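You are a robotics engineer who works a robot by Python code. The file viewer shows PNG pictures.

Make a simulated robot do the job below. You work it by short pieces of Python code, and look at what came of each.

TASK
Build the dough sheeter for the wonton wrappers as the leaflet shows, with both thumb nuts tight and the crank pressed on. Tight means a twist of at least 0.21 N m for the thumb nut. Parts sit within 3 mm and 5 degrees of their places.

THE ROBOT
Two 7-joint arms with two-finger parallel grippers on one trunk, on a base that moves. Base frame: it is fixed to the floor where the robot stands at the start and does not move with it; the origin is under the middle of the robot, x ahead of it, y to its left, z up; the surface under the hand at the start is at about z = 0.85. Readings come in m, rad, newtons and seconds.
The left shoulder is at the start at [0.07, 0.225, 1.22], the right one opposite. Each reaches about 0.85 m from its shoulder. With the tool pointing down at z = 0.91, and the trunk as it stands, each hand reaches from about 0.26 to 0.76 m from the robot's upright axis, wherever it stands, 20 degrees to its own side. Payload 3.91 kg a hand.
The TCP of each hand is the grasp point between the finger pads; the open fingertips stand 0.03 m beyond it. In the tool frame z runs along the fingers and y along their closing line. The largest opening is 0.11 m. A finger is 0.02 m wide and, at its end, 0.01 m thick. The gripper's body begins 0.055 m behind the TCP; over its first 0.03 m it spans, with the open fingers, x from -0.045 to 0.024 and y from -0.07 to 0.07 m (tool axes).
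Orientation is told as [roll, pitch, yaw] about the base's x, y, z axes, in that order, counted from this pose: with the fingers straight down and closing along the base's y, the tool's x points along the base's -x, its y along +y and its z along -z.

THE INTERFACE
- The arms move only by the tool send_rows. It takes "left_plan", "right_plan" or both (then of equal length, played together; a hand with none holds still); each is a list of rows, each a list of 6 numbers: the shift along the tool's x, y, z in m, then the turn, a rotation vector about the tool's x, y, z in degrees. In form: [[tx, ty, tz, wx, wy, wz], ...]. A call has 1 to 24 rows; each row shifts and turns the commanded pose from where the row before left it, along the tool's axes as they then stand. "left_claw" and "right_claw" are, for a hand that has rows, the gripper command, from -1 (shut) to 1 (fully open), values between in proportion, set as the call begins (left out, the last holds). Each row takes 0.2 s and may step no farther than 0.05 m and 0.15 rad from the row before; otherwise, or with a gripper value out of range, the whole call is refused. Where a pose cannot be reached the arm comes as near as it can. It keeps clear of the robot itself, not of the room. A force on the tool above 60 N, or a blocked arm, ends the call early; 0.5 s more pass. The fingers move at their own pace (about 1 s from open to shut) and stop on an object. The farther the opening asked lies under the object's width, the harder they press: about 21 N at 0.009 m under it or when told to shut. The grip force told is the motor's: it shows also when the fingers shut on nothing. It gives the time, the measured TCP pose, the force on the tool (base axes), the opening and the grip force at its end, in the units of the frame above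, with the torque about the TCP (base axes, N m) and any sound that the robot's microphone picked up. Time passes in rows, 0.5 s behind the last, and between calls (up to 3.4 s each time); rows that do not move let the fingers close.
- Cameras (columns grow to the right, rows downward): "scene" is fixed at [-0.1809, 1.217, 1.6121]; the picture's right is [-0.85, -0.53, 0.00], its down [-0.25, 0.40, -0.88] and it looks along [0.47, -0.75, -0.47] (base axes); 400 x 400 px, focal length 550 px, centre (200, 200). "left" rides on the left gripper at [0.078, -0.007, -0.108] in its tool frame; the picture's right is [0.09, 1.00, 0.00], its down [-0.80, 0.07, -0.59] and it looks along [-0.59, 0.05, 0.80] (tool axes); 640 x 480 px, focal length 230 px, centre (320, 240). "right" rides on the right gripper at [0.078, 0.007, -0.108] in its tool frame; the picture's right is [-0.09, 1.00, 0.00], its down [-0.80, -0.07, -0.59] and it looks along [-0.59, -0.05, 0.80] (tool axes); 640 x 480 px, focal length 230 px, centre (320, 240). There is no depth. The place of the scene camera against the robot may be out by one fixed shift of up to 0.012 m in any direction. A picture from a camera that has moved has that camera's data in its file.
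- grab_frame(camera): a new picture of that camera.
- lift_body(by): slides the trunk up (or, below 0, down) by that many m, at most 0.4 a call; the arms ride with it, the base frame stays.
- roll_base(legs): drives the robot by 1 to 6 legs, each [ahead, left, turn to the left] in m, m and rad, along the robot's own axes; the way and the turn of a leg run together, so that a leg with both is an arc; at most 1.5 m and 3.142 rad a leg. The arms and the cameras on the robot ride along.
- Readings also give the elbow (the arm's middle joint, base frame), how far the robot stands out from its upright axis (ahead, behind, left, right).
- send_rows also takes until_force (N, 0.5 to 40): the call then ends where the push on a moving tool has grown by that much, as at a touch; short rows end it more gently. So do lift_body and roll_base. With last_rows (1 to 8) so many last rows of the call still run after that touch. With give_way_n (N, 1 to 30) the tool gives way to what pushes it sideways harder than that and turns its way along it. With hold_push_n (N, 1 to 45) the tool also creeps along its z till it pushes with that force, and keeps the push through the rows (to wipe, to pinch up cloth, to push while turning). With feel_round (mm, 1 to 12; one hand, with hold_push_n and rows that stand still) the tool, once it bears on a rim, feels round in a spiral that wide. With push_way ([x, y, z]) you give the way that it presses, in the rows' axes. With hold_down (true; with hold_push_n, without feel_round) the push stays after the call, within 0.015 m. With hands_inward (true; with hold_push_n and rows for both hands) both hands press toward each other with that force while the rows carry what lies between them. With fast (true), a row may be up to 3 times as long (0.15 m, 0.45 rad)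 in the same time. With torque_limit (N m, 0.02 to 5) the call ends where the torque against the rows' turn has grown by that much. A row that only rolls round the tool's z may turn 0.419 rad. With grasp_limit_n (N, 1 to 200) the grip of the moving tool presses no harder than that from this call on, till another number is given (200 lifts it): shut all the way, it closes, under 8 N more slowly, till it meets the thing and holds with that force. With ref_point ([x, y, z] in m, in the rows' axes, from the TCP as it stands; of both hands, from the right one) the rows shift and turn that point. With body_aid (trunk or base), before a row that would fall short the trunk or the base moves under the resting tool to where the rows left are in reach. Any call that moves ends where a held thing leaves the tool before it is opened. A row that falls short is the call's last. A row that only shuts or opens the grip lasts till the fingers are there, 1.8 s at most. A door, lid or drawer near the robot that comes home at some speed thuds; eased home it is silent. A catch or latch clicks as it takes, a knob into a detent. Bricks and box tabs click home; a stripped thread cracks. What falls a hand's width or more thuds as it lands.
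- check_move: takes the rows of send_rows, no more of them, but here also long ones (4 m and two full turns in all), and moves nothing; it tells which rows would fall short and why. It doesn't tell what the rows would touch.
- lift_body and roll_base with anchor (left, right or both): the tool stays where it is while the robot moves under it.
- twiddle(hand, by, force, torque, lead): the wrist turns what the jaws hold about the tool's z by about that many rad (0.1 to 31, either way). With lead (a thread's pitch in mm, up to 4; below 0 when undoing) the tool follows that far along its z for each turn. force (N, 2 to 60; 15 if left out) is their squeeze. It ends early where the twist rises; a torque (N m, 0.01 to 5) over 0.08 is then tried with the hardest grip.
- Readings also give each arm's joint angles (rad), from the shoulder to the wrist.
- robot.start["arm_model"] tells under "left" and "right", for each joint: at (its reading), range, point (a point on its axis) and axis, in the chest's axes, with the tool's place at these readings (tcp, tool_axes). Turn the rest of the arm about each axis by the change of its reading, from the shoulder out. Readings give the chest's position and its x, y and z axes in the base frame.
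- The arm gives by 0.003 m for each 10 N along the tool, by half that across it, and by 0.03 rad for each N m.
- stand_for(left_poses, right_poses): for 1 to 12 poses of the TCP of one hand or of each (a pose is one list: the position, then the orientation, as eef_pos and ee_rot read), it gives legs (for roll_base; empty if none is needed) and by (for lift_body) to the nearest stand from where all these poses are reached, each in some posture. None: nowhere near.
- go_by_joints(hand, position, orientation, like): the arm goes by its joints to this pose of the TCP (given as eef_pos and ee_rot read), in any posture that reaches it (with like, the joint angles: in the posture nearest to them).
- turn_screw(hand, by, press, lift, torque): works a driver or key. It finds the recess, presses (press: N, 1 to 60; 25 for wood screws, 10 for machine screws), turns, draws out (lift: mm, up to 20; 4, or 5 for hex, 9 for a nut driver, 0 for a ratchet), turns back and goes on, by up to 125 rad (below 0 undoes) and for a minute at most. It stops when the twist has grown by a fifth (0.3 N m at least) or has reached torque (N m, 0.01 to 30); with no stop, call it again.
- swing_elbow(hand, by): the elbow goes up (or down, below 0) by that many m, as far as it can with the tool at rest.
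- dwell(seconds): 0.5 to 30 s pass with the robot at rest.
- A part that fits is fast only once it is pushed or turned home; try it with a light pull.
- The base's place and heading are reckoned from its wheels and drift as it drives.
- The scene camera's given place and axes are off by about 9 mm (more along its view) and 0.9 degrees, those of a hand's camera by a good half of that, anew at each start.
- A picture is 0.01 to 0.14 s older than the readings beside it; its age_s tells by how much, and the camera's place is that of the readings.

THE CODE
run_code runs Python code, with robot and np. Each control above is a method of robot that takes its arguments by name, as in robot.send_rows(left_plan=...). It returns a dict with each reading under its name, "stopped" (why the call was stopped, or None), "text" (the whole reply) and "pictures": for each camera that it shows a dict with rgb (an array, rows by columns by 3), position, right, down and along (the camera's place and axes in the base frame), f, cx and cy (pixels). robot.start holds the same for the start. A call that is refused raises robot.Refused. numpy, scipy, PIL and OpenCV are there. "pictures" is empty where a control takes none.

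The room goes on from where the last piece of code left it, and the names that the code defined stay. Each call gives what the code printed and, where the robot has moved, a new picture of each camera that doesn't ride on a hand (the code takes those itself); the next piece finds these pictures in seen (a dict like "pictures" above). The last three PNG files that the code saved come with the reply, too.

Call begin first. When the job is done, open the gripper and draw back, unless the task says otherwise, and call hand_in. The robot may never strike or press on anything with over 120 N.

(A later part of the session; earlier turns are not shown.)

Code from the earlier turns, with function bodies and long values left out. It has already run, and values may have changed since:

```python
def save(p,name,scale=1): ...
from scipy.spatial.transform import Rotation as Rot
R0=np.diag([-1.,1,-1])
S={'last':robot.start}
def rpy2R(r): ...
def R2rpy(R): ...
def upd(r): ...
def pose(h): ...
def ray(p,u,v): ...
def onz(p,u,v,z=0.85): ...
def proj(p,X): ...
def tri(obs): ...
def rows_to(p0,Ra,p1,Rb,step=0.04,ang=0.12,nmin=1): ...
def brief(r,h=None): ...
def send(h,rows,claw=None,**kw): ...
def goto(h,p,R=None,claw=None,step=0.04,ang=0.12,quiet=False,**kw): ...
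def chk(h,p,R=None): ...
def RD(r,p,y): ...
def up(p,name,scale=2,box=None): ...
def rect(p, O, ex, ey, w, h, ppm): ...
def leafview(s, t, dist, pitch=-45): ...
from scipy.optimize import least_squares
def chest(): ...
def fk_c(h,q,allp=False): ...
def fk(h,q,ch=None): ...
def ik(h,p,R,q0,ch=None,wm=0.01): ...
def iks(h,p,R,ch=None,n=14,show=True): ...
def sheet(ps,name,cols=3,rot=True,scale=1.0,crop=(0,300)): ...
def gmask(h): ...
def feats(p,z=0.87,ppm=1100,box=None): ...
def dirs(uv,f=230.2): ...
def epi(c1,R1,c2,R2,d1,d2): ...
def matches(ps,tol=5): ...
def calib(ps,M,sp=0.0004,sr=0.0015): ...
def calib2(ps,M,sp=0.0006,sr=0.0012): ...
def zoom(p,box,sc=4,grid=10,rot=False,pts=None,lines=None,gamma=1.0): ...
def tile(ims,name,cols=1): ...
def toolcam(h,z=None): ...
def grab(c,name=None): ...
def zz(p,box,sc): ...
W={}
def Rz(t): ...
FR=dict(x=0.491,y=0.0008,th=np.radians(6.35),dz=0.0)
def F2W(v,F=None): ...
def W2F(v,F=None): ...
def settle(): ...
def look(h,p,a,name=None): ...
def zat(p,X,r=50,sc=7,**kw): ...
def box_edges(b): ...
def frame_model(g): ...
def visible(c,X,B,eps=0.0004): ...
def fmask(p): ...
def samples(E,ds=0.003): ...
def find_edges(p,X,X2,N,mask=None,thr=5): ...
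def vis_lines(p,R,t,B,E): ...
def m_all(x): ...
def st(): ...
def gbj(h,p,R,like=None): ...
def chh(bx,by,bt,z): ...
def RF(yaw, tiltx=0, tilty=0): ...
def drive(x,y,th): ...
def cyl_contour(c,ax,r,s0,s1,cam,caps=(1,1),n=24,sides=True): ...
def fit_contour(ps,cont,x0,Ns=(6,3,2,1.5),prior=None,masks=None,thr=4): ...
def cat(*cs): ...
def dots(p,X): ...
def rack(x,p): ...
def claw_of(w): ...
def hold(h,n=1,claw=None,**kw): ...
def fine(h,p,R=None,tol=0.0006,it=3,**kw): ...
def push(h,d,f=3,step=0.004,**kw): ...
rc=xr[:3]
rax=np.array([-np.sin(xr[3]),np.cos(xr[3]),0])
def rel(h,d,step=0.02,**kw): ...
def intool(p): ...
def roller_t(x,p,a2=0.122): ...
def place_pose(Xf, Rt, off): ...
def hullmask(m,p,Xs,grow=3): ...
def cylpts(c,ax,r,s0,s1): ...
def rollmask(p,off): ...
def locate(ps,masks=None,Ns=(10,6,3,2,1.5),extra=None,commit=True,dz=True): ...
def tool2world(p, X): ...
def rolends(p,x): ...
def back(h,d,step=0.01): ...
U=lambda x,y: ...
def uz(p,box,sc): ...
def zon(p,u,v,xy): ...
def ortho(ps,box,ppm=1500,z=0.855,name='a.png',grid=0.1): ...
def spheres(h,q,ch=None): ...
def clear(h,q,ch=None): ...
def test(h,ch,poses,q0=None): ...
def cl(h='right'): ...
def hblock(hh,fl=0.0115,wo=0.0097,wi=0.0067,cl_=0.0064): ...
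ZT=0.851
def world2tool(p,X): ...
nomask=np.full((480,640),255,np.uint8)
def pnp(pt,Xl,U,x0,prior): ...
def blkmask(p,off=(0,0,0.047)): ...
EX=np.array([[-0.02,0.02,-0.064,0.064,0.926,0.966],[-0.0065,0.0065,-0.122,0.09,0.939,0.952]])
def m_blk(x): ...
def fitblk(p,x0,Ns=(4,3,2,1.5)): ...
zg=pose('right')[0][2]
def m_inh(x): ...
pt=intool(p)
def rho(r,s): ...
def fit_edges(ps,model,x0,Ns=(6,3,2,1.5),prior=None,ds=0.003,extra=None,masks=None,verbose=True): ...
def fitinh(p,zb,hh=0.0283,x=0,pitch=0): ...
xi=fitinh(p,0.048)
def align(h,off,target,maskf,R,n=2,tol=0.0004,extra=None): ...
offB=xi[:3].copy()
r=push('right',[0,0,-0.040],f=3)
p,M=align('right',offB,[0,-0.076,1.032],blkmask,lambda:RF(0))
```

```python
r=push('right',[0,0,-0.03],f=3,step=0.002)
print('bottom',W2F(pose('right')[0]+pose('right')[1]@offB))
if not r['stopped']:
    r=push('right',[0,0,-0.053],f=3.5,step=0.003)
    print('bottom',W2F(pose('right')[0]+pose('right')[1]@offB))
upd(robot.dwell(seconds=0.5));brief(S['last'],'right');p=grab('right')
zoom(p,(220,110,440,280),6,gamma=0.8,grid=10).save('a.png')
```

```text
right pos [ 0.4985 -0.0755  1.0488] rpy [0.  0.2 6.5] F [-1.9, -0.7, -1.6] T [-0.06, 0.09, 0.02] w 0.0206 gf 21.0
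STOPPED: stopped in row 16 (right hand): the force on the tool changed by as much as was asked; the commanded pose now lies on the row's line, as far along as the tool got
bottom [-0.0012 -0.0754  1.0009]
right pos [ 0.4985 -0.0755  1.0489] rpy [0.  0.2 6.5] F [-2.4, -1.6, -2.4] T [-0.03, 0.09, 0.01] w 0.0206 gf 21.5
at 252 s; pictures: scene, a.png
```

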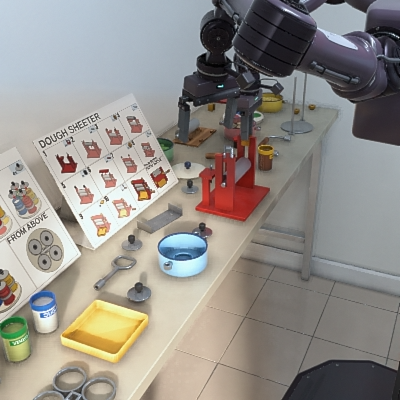

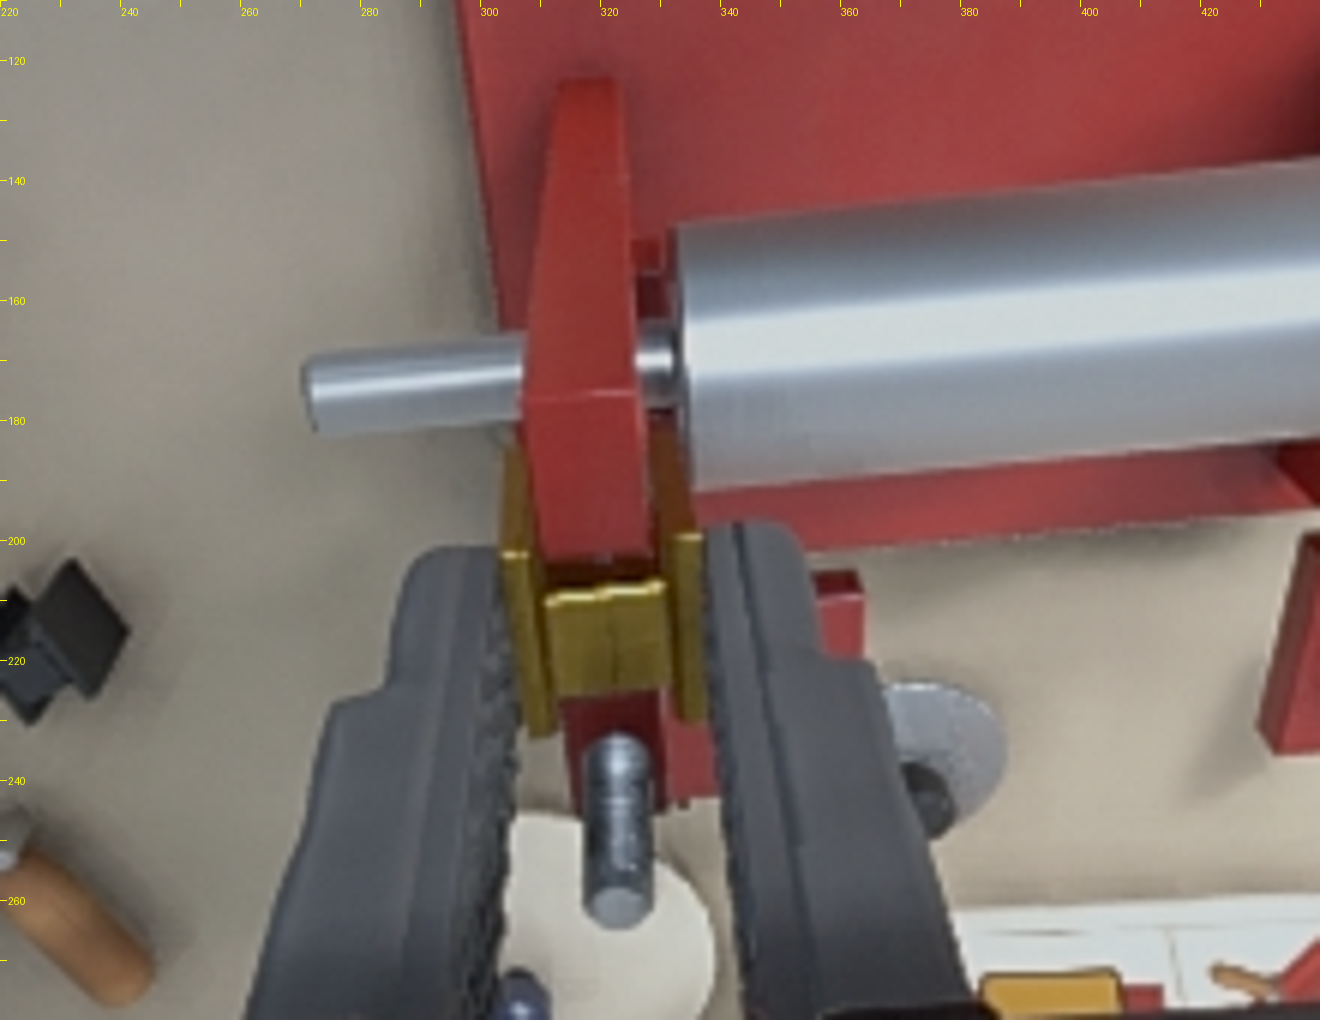

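```python
def slide_down(h,off,zend,f=4,tries=5):
    for k in range(tries):
        z=W2F(pose(h)[0]+pose(h)[1]@off)[2]
        F=np.array(S['last'][h+'_force']);lat=np.where(np.abs(F[:2])>1.2,F[:2],0)*0.0002
        if np.any(lat): rel(h,np.r_[lat,0],quiet=True)
        r=push(h,[0,0,zend-0.004-z],f=f,step=0.003)
        upd(robot.dwell(seconds=0.5));z2=W2F(pose(h)[0]+pose(h)[1]@off)[2];print('  z',round(z2,4),S['last'][h+'_force'])
        if z2<zend+0.002 or z-z2<0.001: break
    return z2
slide_down('right',offB,0.952)
p=grab('right');zoom(p,(220,110,440,280),6,gamma=0.8,grid=10).save('a.png')
```

```text
right pos [ 0.4986 -0.0765  1.002 ] rpy [0.  0.  6.6] F [0.1, -0.6, -1.4] T [0.0, 0.03, -0.04] w 0.0206 gf 20.9
STOPPED: stopped in row 18 (right hand): the force on the tool changed by as much as was asked; the commanded pose now lies on the row's line, as far along as the tool got
  z 0.9542 [0.4, -0.3, -0.5]
right pos [ 0.499  -0.0764  1.0019] rpy [0.  0.1 6.6] F [-0.1, -1.8, -0.8] T [-0.03, 0.02, -0.01] w 0.0206 gf 21.2
STOPPED: stopped in row 2 (right hand): the force on the tool changed by as much as was asked; the commanded pose now lies on the row's line, as far along as the tool got
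  z 0.954 [-0.6, -0.1, 0.0]
at 259 s; pictures: scene, a.png
```

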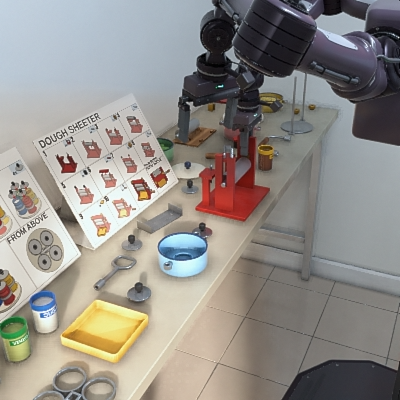

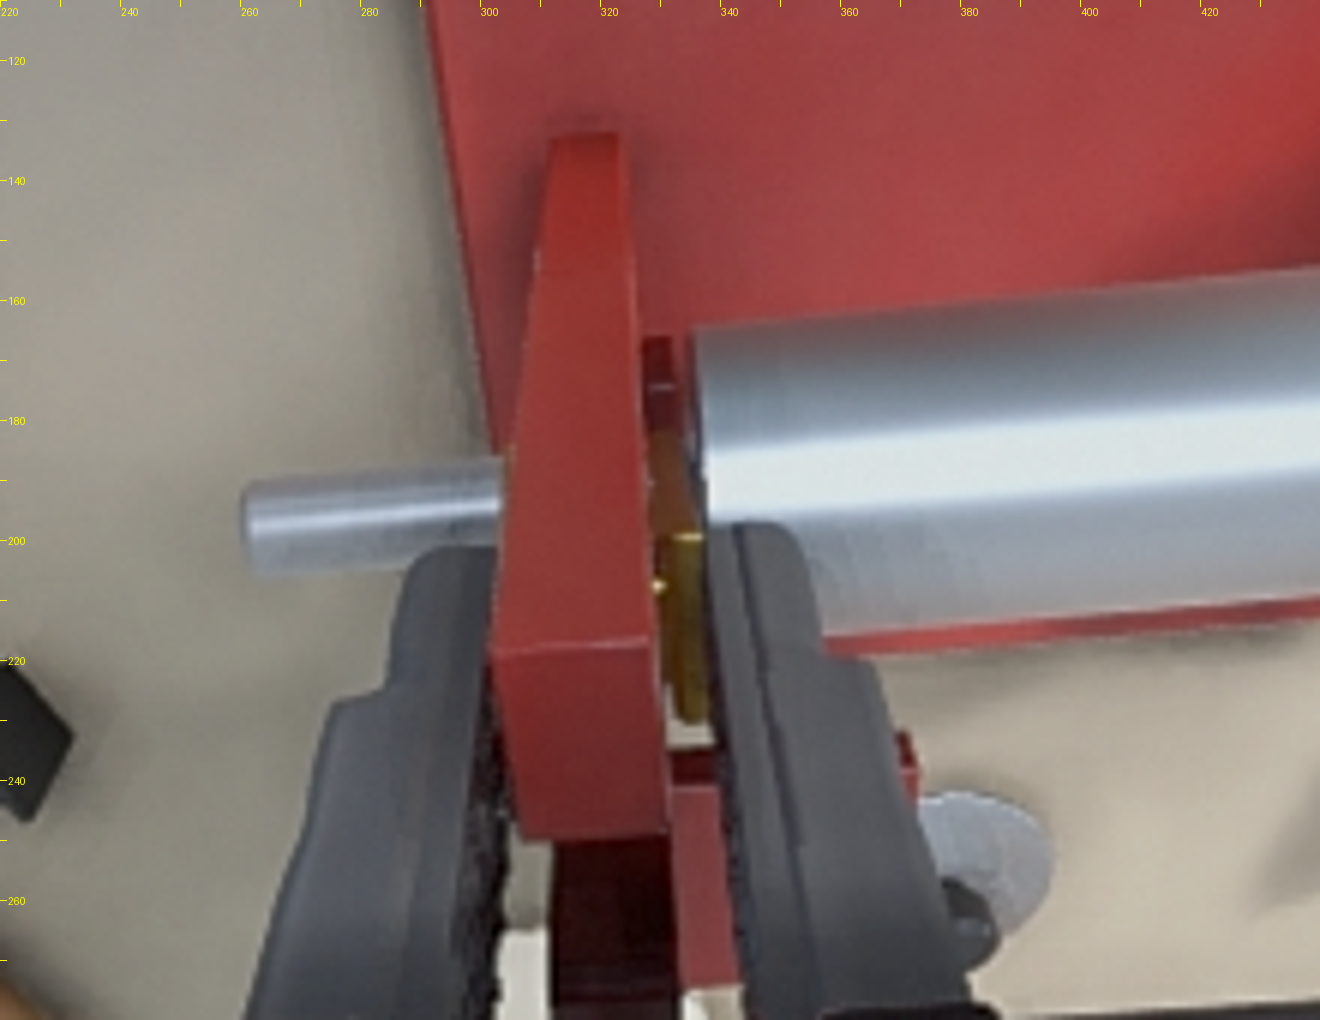

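```python
hold('right',4,claw_of(0.034))
rel('right',[0,0,0.11],step=0.02)
pa=look('right',F2W([0.0,-0.13,1.10]),(0,-25,70))
def boxlines(p,R,t,B,E): return vis_lines(p,R,t,B,E)
M=locate([pa],extra=EX,Ns=(3,2,1.5),commit=False)
def blk_in(sy,zb,hh=0.0283): return (M[0],M[1]+M[0]@np.array([0,sy*0.076,zb]),*hblock(hh,0.0118,0.0104,0.0071))
zat(pa,F2W([0,-0.076,0.97]),r=70,sc=8,gamma=0.7,lines=vis_lines(pa,*blk_in(-1,0.952))).save('a.png')
```

```text
right pos [ 0.4979 -0.0765  1.1119] rpy [-0.1  0.2  6.5] F [-0.4, 0.0, -0.8] T [-0.04, -0.01, -0.01] w 0.0347 gf 0.2
right pos [ 0.5041 -0.1327  1.0995] rpy [ -0.2 -25.4  70.4] F [-0.2, -0.6, -0.1] T [-0.04, -0.03, -0.01] w 0.0347 gf 0.0
fit n 650 med px 0.14
frame [ 0.4899 -0.0015] th 6.35 dz 0.0005 change mm [-0.1 -0.4  0.6] deg -0.08
box (274, 76, 414, 216) sc 8
at 265 s; pictures: scene, a.png
```

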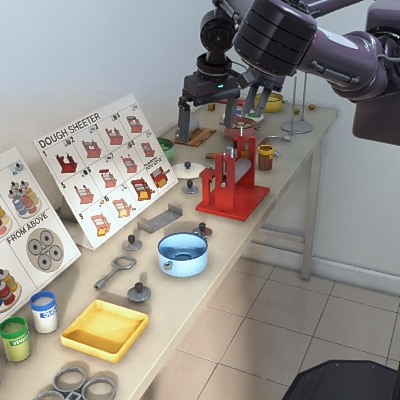

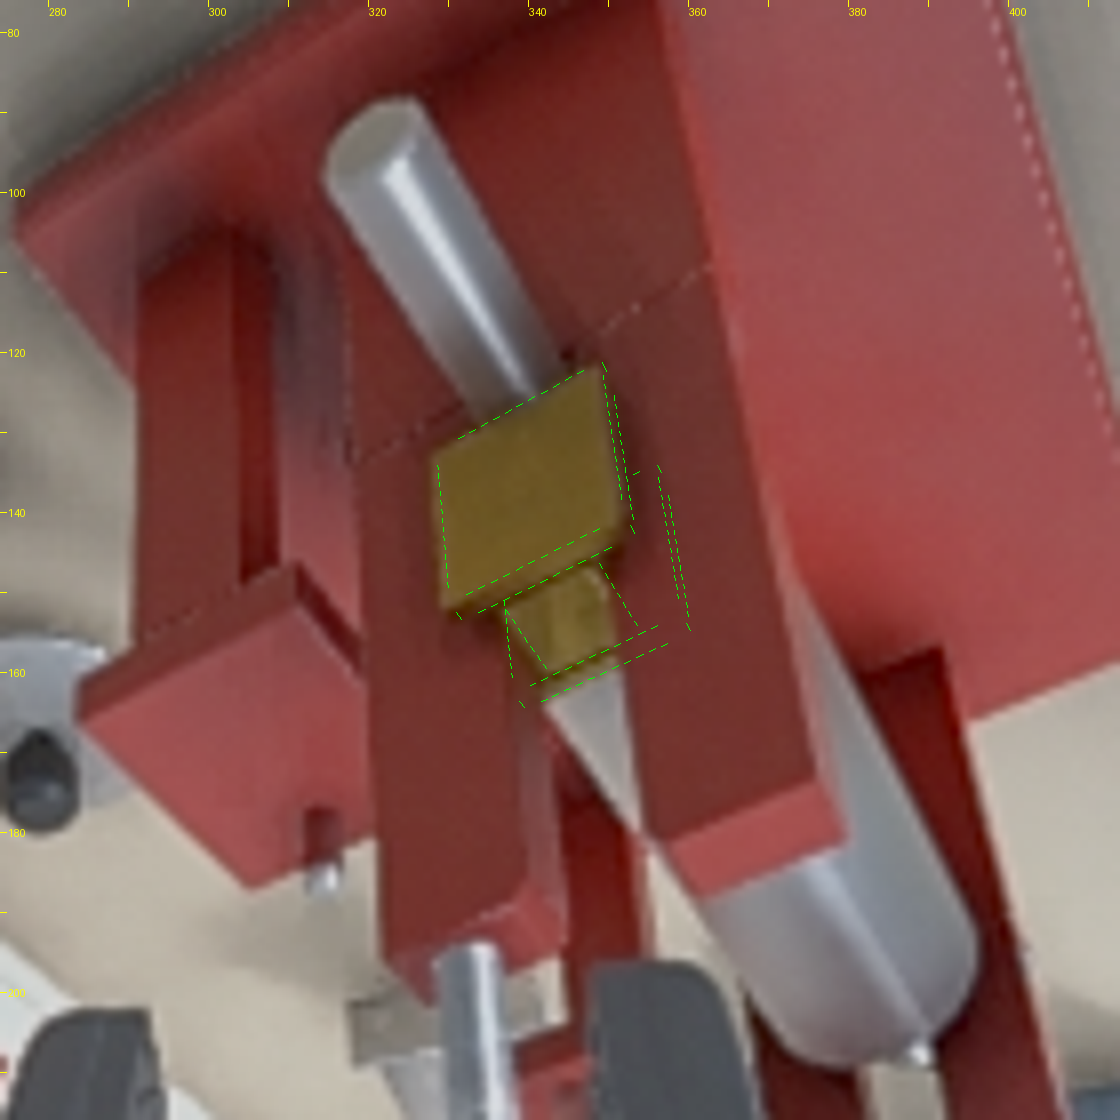

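```python
goto('right',[0.51,-0.20,1.20],RD(0,0,0))
drive(0.32,-0.36,0);cl()
goto('right',[0.90,-0.63,1.12],RD(0,-12,0));cl()
pa=look('right',[0.93,-0.64,1.0],(0,-14,0));cl()
zat(pa,W['brassA'],r=60,sc=8,gamma=0.7).save('a.png')
```

```text
right pos [ 0.5123 -0.1999  1.1981] rpy [0.1 0.2 0.2] F [-0.3, 0.9, 0.5] T [0.02, 0.0, 0.0] w 0.0347 gf 0.1
base [0.3157, -0.3567, 0.009] None
   el [0.5801, -0.7544, 1.4997] q [2.304, 0.679, -2.19, 1.754, -1.356, 0.518, 2.529] side 0.099(8) back 0.150(40) rod 0.257(0)
right pos [ 0.8994 -0.6262  1.1198] rpy [ -0.1 -12.3  -0.2] F [-0.5, 0.9, -0.6] T [-0.01, 0.03, 0.01] w 0.0347 gf 0.0
   el [0.5965, -0.7784, 1.4395] q [2.058, 0.759, -2.18, 1.576, -1.152, 0.19, 2.377] side 0.084(8) back 0.087(40) rod 0.229(48)
right pos [ 0.93   -0.6385  1.0014] rpy [ -0.2 -13.9   0.3] F [-0.1, -0.4, 0.1] T [-0.03, 0.01, 0.0] w 0.0347 gf 0.1
   el [0.6312, -0.7621, 1.3761] q [1.726, 0.705, -2.142, 1.358, -0.942, 0.056, 2.264] side 0.093(8) back 0.060(40) rod 0.204(48)
box (256, 103, 376, 223) sc 8
at 275 s; pictures: scene, a.png
```

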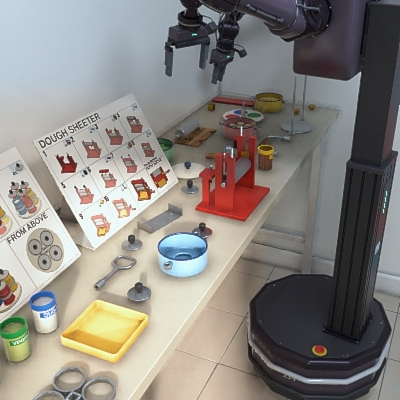

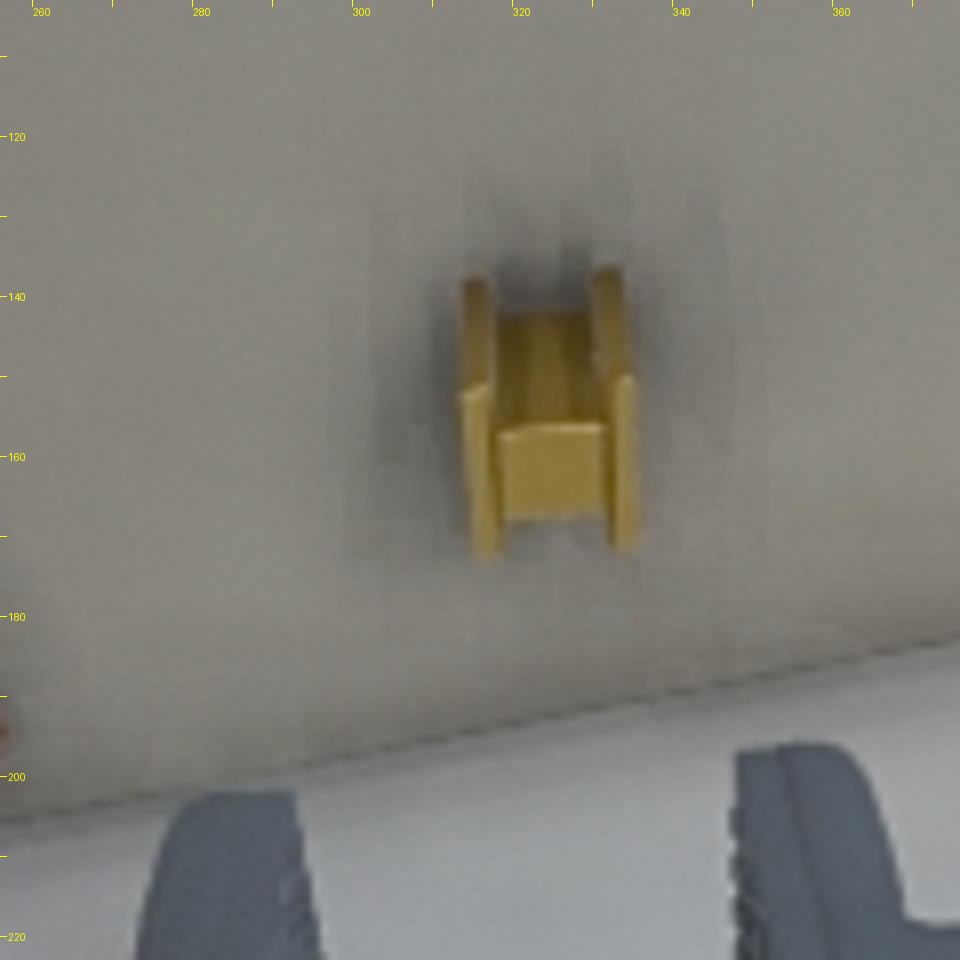

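```python
def fitblk(p,xy,th,hh=0.0283,Ns=(4,3,2,1.5)):
    x=fit_edges([p] if isinstance(p,dict) else p,m_blk,np.r_[xy,np.radians(th),hh,0.0118,0.0104,0.852],Ns=Ns,prior=np.array([.003,.003,.1,.0001,.0001,.0001,.0002]),ds=0.001);print(x,np.degrees(x[2]));return x
a=zz(pa,(256,103),8);c0=onz(*a(552,472),0.880);print(c0,'wall',onz(*a(500,725),ZT))
xb=fitblk(pa,c0[:2],0)
Rg=RD(0,-8,np.degrees(xb[2]));top=np.r_[xb[:2],0.8803];G=top-[0,0,0.0105]-Rg[:,2]*0.03
hold('right',3,claw_of(0.04))
fine('right',G+[0,0,0.025],Rg,step=0.015)
r=push('right',G-pose('right')[0],f=3,step=0.003);cl()
upd(robot.dwell(seconds=0.5));p=grab('right');xb=fitblk(p,xb[:2],np.degrees(xb[2]),Ns=(3,2,1.5))
print(world2tool(p,[[xb[0],xb[1],0.8803],[xb[0],xb[1],0.852]]))
zoom(p,(260,160,380,250),10,gamma=0.7,lines=vis_lines(p,*m_blk(xb))).save('a.png')
```

```text
[ 0.9589 -0.635   0.88  ] wall [ 1.0224 -0.6469  0.851 ]
fit n 335 med px 0.23
[ 0.9587 -0.6344  0.0182  0.0283  0.0118  0.0104  0.852 ] 1.0405792576602781
right pos [ 0.954  -0.6359  0.9242] rpy [ 0.1 -8.1  0.7] F [0.0, 0.6, 0.7] T [0.0, 0.01, 0.01] w 0.0397 gf 0.1
right pos [ 0.9547 -0.6319  0.8989] rpy [ 0.1 -8.1  0.7] F [0.0, 0.5, 1.1] T [0.03, 0.0, 0.01] w 0.0397 gf 0.1
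   el [0.6646, -0.6924, 1.3016] q [1.464, 0.452, -2.147, 0.888, -0.88, 0.22, 2.15] side 0.154(8) back 0.028(40) rod 0.174(7)
fit n 330 med px 0.23
[ 0.9588 -0.6352  0.0174  0.0283  0.0118  0.0104  0.852 ] 0.998505406941348
[[-0.0018 -0.0012  0.0201]
 [ 0.0022 -0.0012  0.0481]]
at 282 s; pictures: scene, a.png
```

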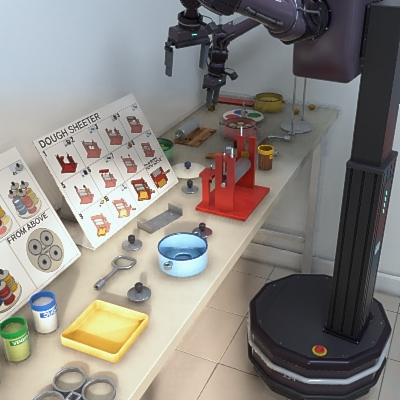

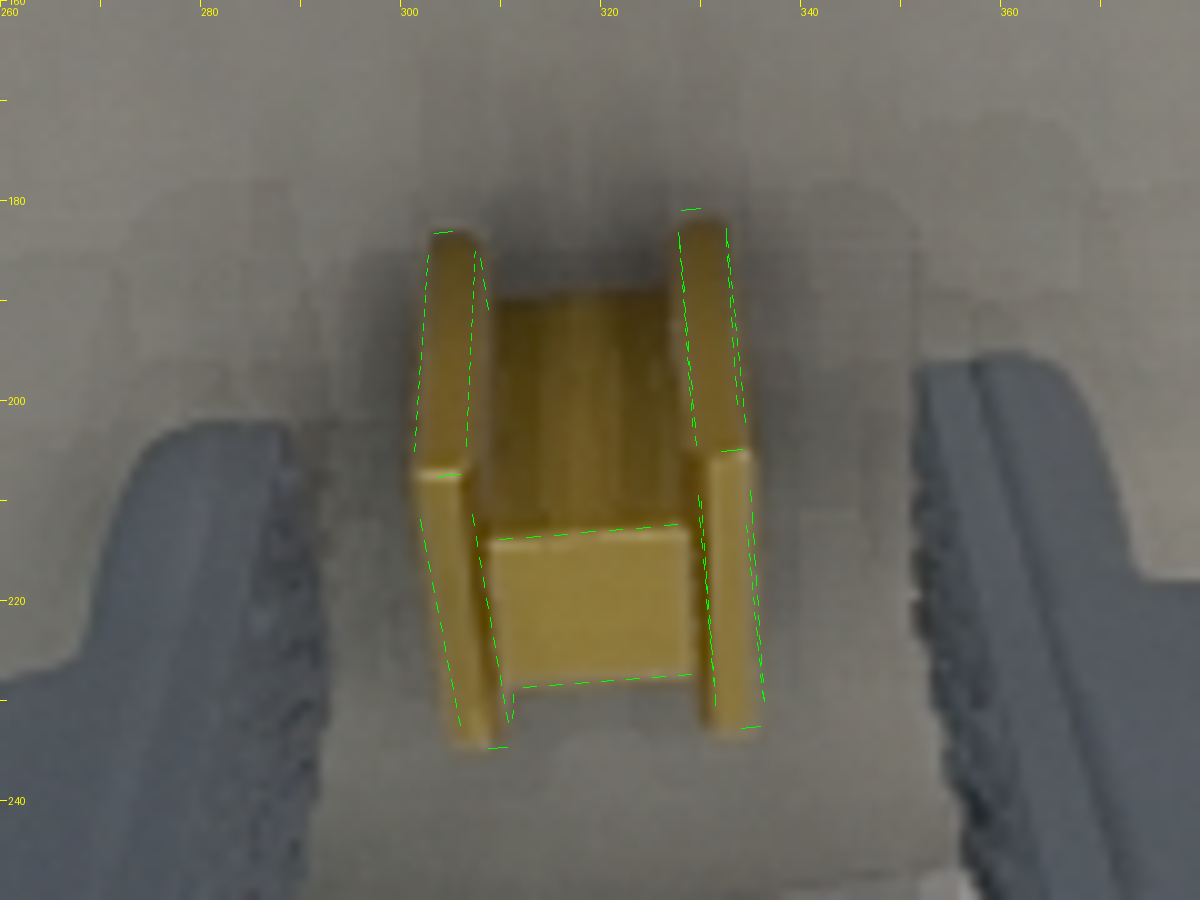

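```python
send('right',[[0,-0.0012,0,0,0,0]])
r=hold('right',6,-1);brief(r,'right')
rel('right',[-0.005,0,0.03],step=0.01)
upd(robot.dwell(seconds=0.5));p=grab('right')
xi=fitinh(p,0.0481,x=0.0022,pitch=np.radians(8.1))
zoom(p,(260,160,380,250),10,gamma=0.7,lines=vis_lines(intool(p),*m_inh(xi))).save('a.png')
goto('right',[0.90,-0.62,1.10],None,step=0.03)
goto('right',[0.82,-0.56,1.19],RD(0,-8,6),step=0.03);cl()
drive(0.02,0.06,0);st()
```

```text
right pos [ 0.9528 -0.6344  0.9001] rpy [ 0.4 -7.8  0.6] F [-0.1, -0.9, -0.5] T [0.0, -0.02, 0.02] w 0.0206 gf 20.4
right pos [ 0.9491 -0.6346  0.9295] rpy [ 0.4 -7.8  0.6] F [1.4, 0.1, -0.7] T [0.02, -0.02, 0.01] w 0.0206 gf 20.7
fit n 330 med px 0.22
[ 0.0018 -0.0003  0.0481] [0.5422 7.5565 0.2024] [0.0283 0.0118 0.0103]
right pos [ 0.9015 -0.6193  1.1013] rpy [ 0.4 -7.7  0.6] F [0.2, 0.3, -0.7] T [-0.04, 0.01, 0.0] w 0.0206 gf 21.0
right pos [ 0.8167 -0.5596  1.1899] rpy [-0.2 -8.3  6. ] F [0.3, 0.4, -1.3] T [-0.02, 0.0, -0.01] w 0.0206 gf 21.4
   el [0.5768, -0.7764, 1.4727] q [2.239, 0.757, -2.065, 1.864, -1.339, 0.326, 2.524] side 0.087(8) back 0.161(40) rod 0.238(48)
base [0.0197, 0.0511, 0.009] None
left [0.4003 0.3332 1.2082] [  0.1  -9.9 -19.1] q [2.733, 1.199, -2.351, 2.3, -1.442, 0.382, 2.231] el [0.1416, 0.5519, 1.4458]
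right [ 0.522  -0.1504  1.1886] [ 0.  -8.   6.2] q [2.238, 0.757, -2.066, 1.861, -1.339, 0.326, 2.522] el [0.2789, -0.3639, 1.4743]
base [0.0197, 0.0511, 0.009] chest [0.0249, 0.0497, 1.3398] out [0.537, 0.265, 0.573, 0.498]
at 293 s; pictures: scene, a.png
```

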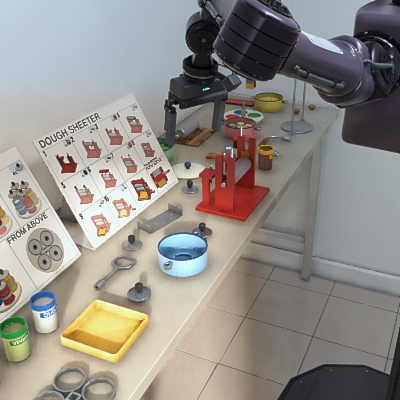

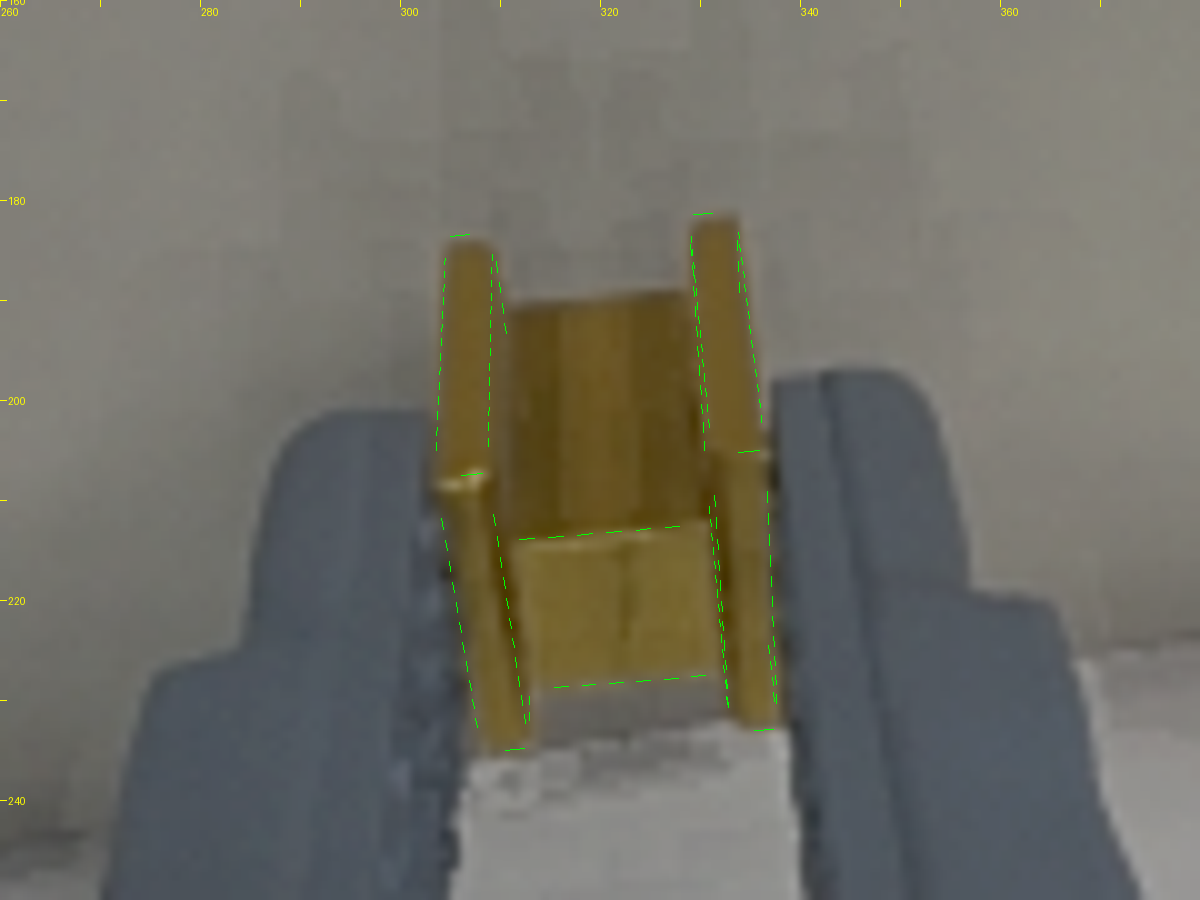

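```python
offB=xi[:3].copy();RB=lambda:RF(0,0,-7.8)
goto('right',place_pose([0.02,0.03,1.09],RB(),offB),RB(),step=0.03)
upd(robot.dwell(seconds=0.5));p=grab('right');M=locate([p],[blkmask(p)],extra=EX)
goto('right',place_pose([0,0.076,1.072],RB(),offB),RB(),step=0.02);st()
p,M=align('right',offB,[0,0.076,1.072],blkmask,RB,n=1)
r=push('right',[0,0,-0.040],f=3)
p,M=align('right',offB,[-0.0004,0.076,1.032],blkmask,RB)
zoom(p,(230,110,390,250),8,gamma=0.8,grid=10).save('a.png')
```

```text
right pos [0.5002 0.0323 1.1365] rpy [-0.3 -8.2  6.3] F [0.2, -1.1, -0.8] T [0.0, -0.01, 0.02] w 0.0206 gf 21.1
fit n 822 med px 0.12
frame [0.4832 0.0045] th 7.07 dz -0.0004 change mm [-6.8  5.5 -0.4] deg 0.64
right pos [0.4693 0.0787 1.1207] rpy [ 0.  -7.7  7.1] F [0.9, -0.3, -1.6] T [0.03, 0.0, 0.01] w 0.0206 gf 20.4
left [0.3982 0.3352 1.2081] [ -0.2  -9.8 -19. ] q [2.737, 1.197, -2.347, 2.302, -1.442, 0.386, 2.236] el [0.1416, 0.5519, 1.4458]
right [0.4693 0.0787 1.1207] [ 0.  -7.7  7.1] q [1.96, 0.175, -1.85, 1.749, -1.279, 0.202, 3.026] el [0.3703, -0.2036, 1.4479]
base [0.0195, 0.0514, 0.009] chest [0.0245, 0.0555, 1.3394] out [0.488, 0.265, 0.577, 0.315]
fit n 820 med px 0.16
frame [0.4835 0.0035] th 7.00 dz -0.0006 change mm [ 0.3 -1.  -0.2] deg -0.07
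  part at [-0.0002  0.0766  1.074 ] err mm [ 0.2 -0.6 -2. ] rot err [ 0.01 -0.06 -0.22]
fit n 822 med px 0.15
frame [0.4821 0.004 ] th 7.01 dz -0.0003 change mm [-1.5  0.5  0.3] deg 0.01
  part at [0.0002 0.0756 1.0719] err mm [-0.2  0.4  0.1] rot err [ 0.01 -0.06 -0.09]
right pos [0.4682 0.0793 1.0788] rpy [ 0.  -7.7  7.1] F [-0.4, 0.8, -0.1] T [-0.03, -0.01, -0.03] w 0.0206 gf 20.8
fit n 783 med px 0.16
frame [0.4829 0.0047] th 6.92 dz 0.0010 change mm [0.8 0.7 1.3] deg -0.10
  part at [-0.0004  0.0763  1.0314] err mm [-0.  -0.3  0.6] rot err [ 0.01 -0.06 -0.19]
at 302 s; pictures: scene, a.png
```

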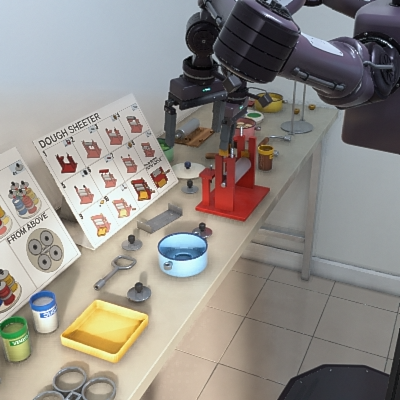

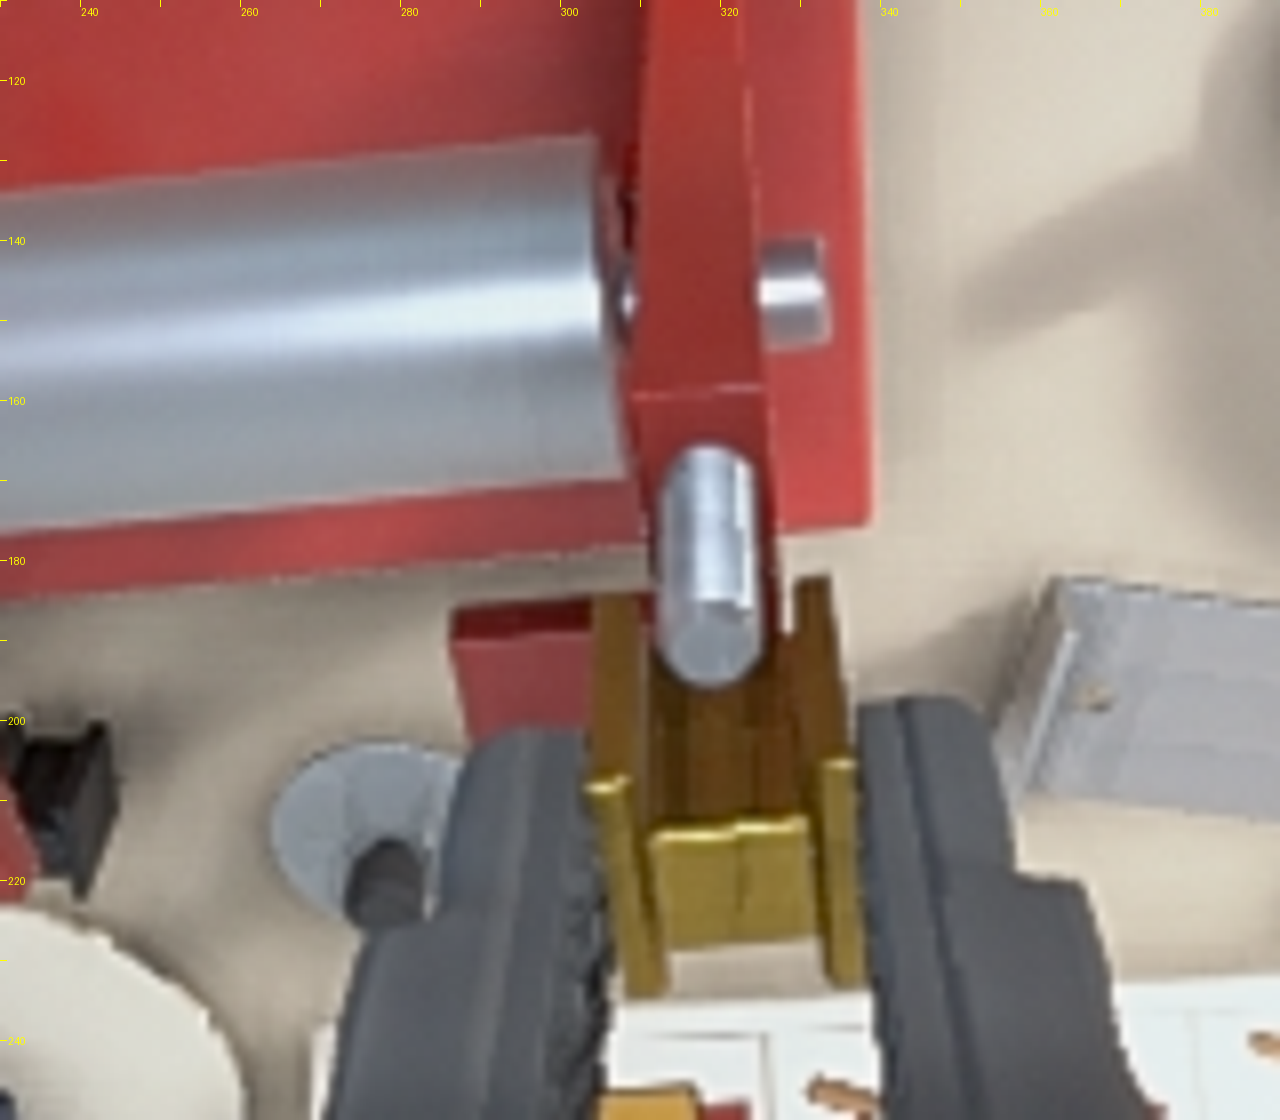

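```python
r=push('right',[0,0,-0.02],f=3,step=0.002)
z=slide_down('right',offB,0.952)
p=grab('right');zoom(p,(200,110,420,280),6,gamma=0.8,grid=10).save('a.png')
if z<0.957:
    hold('right',4,claw_of(0.034));rel('right',[0,0,0.11],step=0.02)
    pa=look('right',F2W([-0.01,0.0,1.12]),(0,-12,40))
    M=locate([pa],extra=EX,Ns=(3,2,1.5),commit=False)
    zat(pa,F2W([0,0,0.97]),r=110,sc=6,gamma=0.7,lines=vis_lines(pa,*blk_in(1,0.952))).save('b.png')
```

```text
right pos [0.4686 0.0782 1.0591] rpy [-0.1 -7.4  7.3] F [-2.8, -0.3, -0.9] T [0.02, 0.11, -0.01] w 0.0206 gf 21.2
right pos [0.4687 0.081  1.0008] rpy [ 0.1 -7.6  7.3] F [0.0, -0.6, -0.5] T [0.02, 0.03, -0.01] w 0.0206 gf 21.3
STOPPED: stopped in row 21 (right hand): the force on the tool changed by as much as was asked; the commanded pose now lies on the row's line, as far along as the tool got
  z 0.9525 [0.6, -1.1, -0.8]
right pos [0.4679 0.0793 1.1106] rpy [-0.1 -7.5  7.3] F [0.3, -0.5, 0.1] T [0.01, 0.02, -0.01] w 0.0345 gf 0.0
right pos [0.4734 0.0037 1.122 ] rpy [  0.1 -11.9  40.1] F [0.6, -0.2, 0.6] T [0.02, -0.02, 0.05] w 0.0345 gf 0.1
fit n 770 med px 0.18
frame [0.4833 0.0046] th 7.13 dz 0.0002 change mm [ 0.4 -0.1 -0.8] deg 0.21
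box (203, 23, 423, 243) sc 6
at 315 s; pictures: scene, a.png, b.png
```

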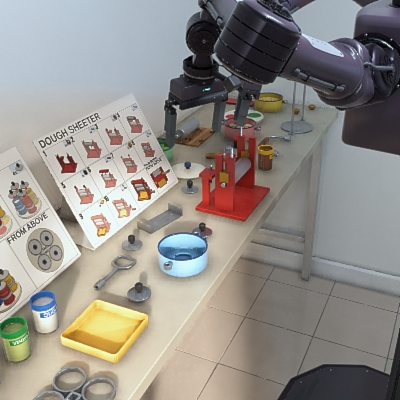

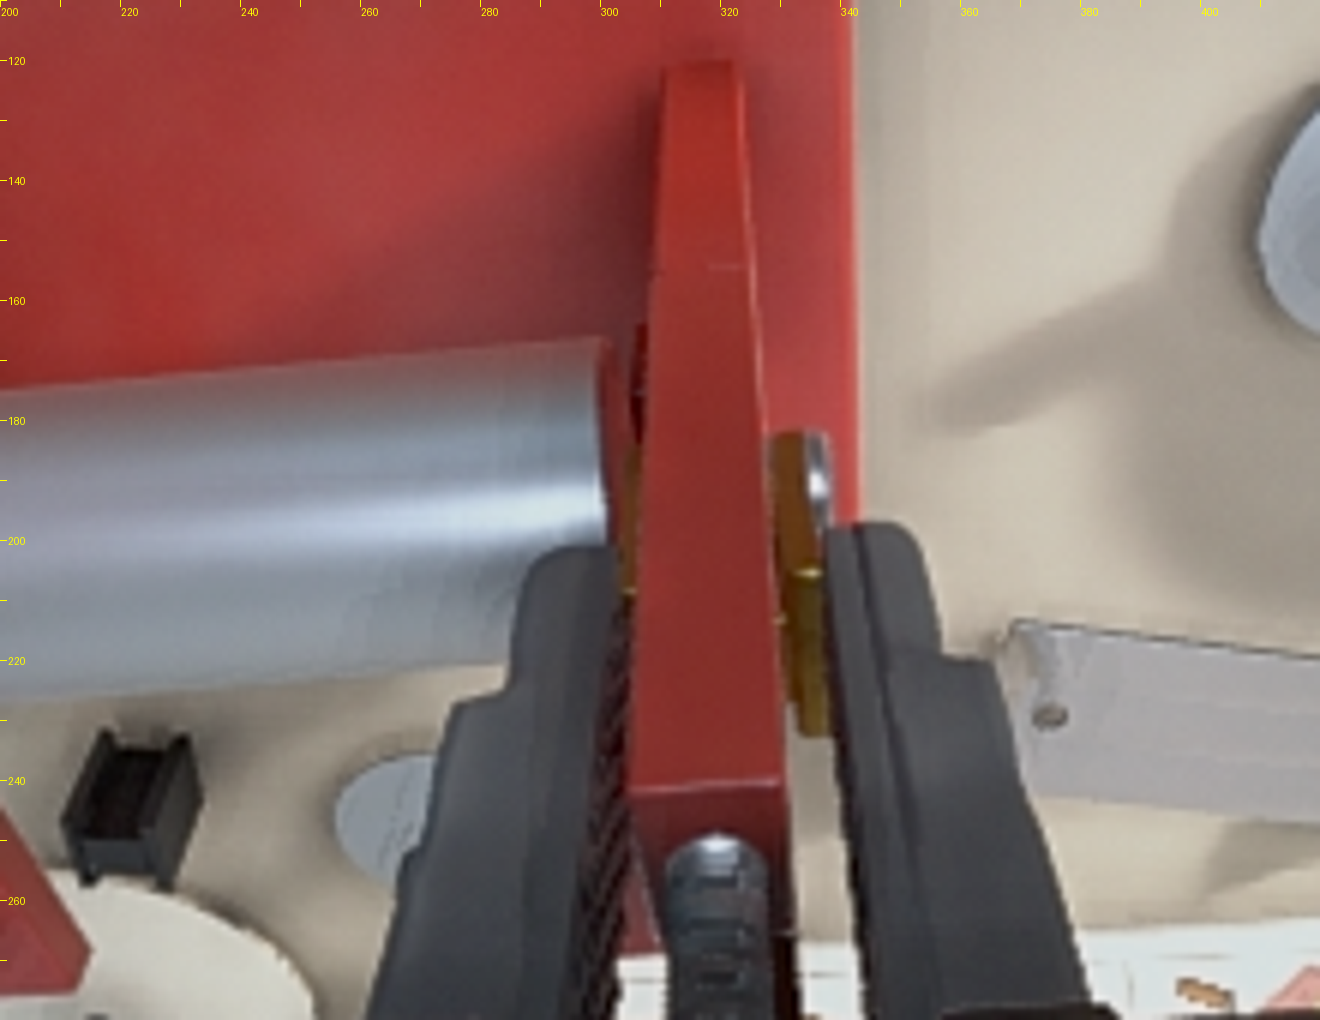

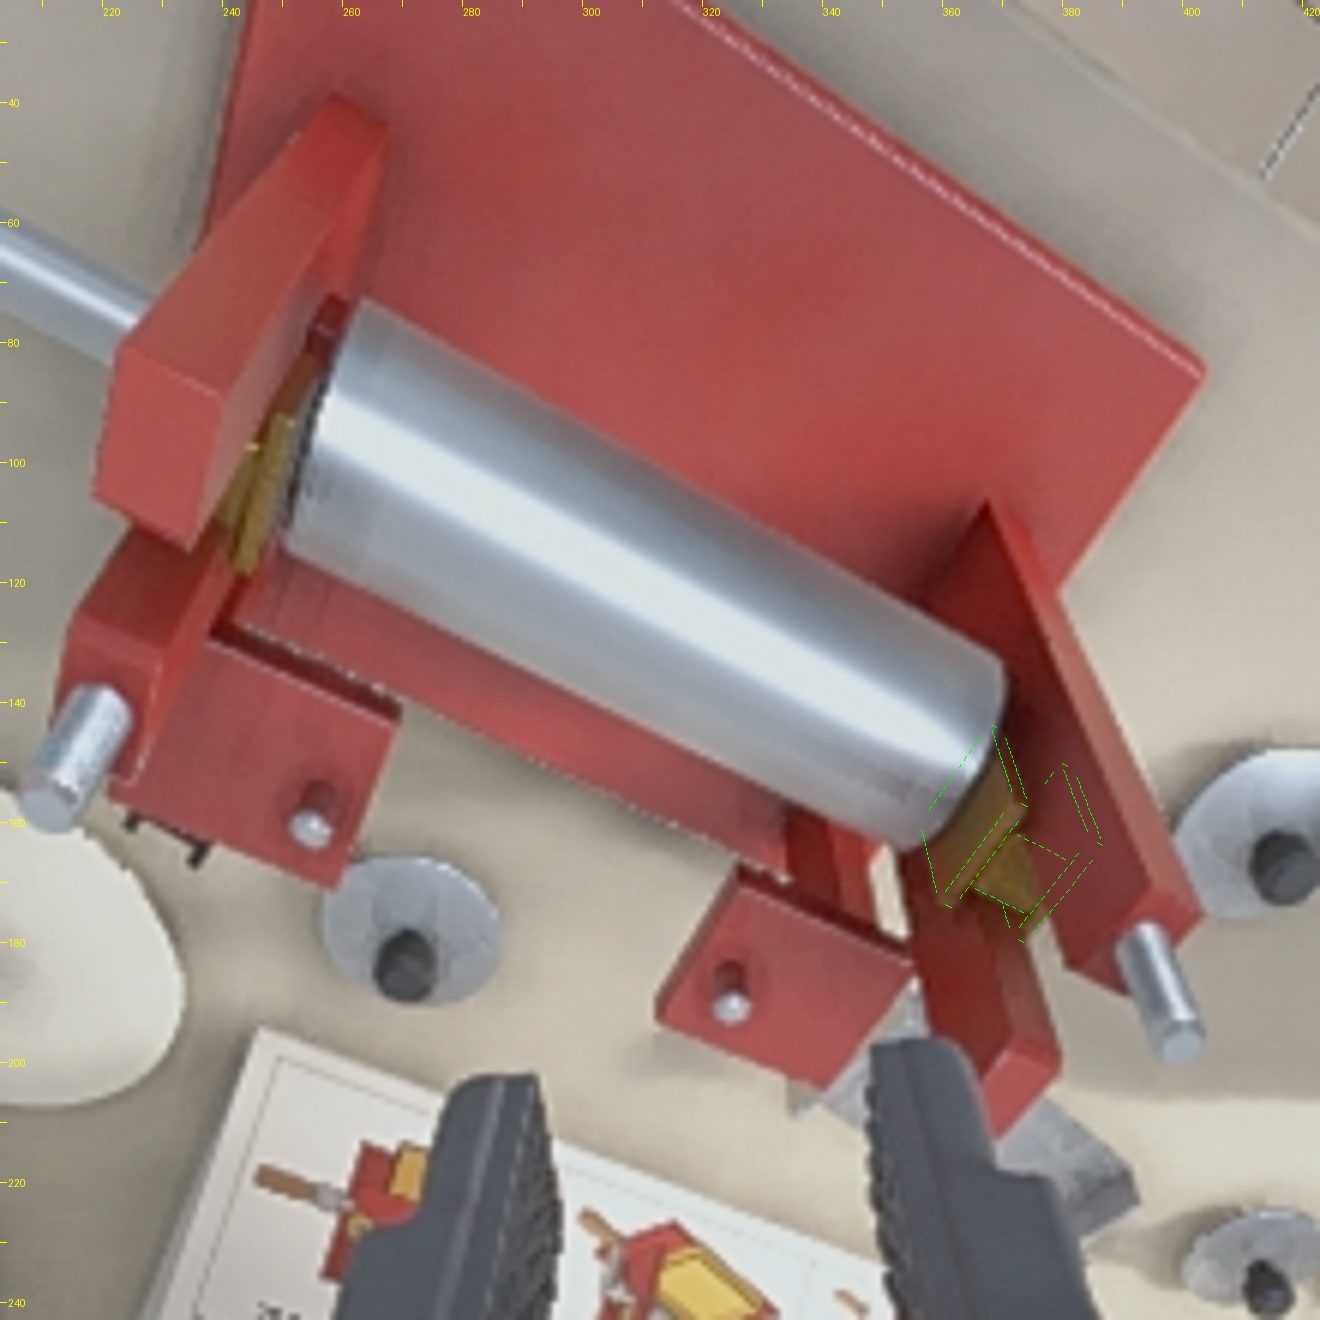

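```python
FR0=dict(x=0.4912,y=0.0008,th=np.radians(6.32),dz=0.0)
def cur(X): return F2W(W2F(X,FR0))
goto('right',[0.55,-0.18,1.14],RD(0,0,98))
drive(0.29,-0.11,0)
ic=cur(rc+np.array([rax[1],-rax[0],0])*0.0562);print(ic)
pa=look('right',ic+[0,0.035,0.13],(0,0,98))
def idle(x,p):
    c=x[:3];ax=np.array([-np.sin(x[3]),np.cos(x[3]),0]);cam=p['position']
    return cat(cyl_contour(c,ax,0.0202,-0.0636,0.0636,cam),cyl_contour(c,ax,0.0064,0.07,0.0893,cam,(0,1),6),cyl_contour(c,ax,0.0064,-0.0893,-0.07,cam,(1,0),6))
def fit_contour(ps,cont,x0,Ns=(6,3,2,1.5),prior=None,masks=None,thr=4):
    x=np.array(x0,float);x0=x.copy()
    for N in Ns:
        ob=[]
        for k,p in enumerate(ps):
            ok,u,n,w=find_edges(p,*cont(x,p),N,None if masks is None else masks[k],thr=thr);ob.append((p,ok,u[ok],n[ok],w[ok]))
        res=lambda x:np.concatenate([((proj(p,cont(x,p)[0][ok])-u)*n).sum(1)*w for p,ok,u,n,w in ob])
        def f(x):
            r=rho(res(x),max(0.4,N/5));return r if prior is None else np.r_[r,(x-x0)/prior*0.7]
        x=least_squares(f,x,x_scale=0.001).x
    r=res(x);print('fit n',len(r),'med px %.2f'%np.median(np.abs(r)));return x
xr2=fit_contour([pa],idle,np.r_[ic[:2],0.8785,np.radians(8.2)],Ns=(10,6,3,2,1.5),prior=np.array([.01,.01,.0005,.05]));print(xr2,np.degrees(xr2[3]))
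zoom(pa,(220,0,420,280),4,gamma=0.8,pts=proj(pa,idle(xr2,pa)[0])).save('a.png')
```

```text
right pos [ 0.5496 -0.1818  1.1395] rpy [-0.4  0.1 97.9] F [0.0, -0.2, -0.1] T [-0.01, 0.02, -0.01] w 0.0345 gf 0.0
base [0.2908, -0.1091, 0.018] None
[ 0.8848 -0.3472  0.8799]
right pos [ 0.8849 -0.311   1.0112] rpy [ 0.1  0.1 97.9] F [0.1, -0.6, 0.0] T [0.03, -0.04, 0.01] w 0.0345 gf 0.1
fit n 96 med px 0.11
[ 0.8843 -0.3457  0.8787  0.1423] 8.154107952125905
at 323 s; pictures: scene, a.png
```

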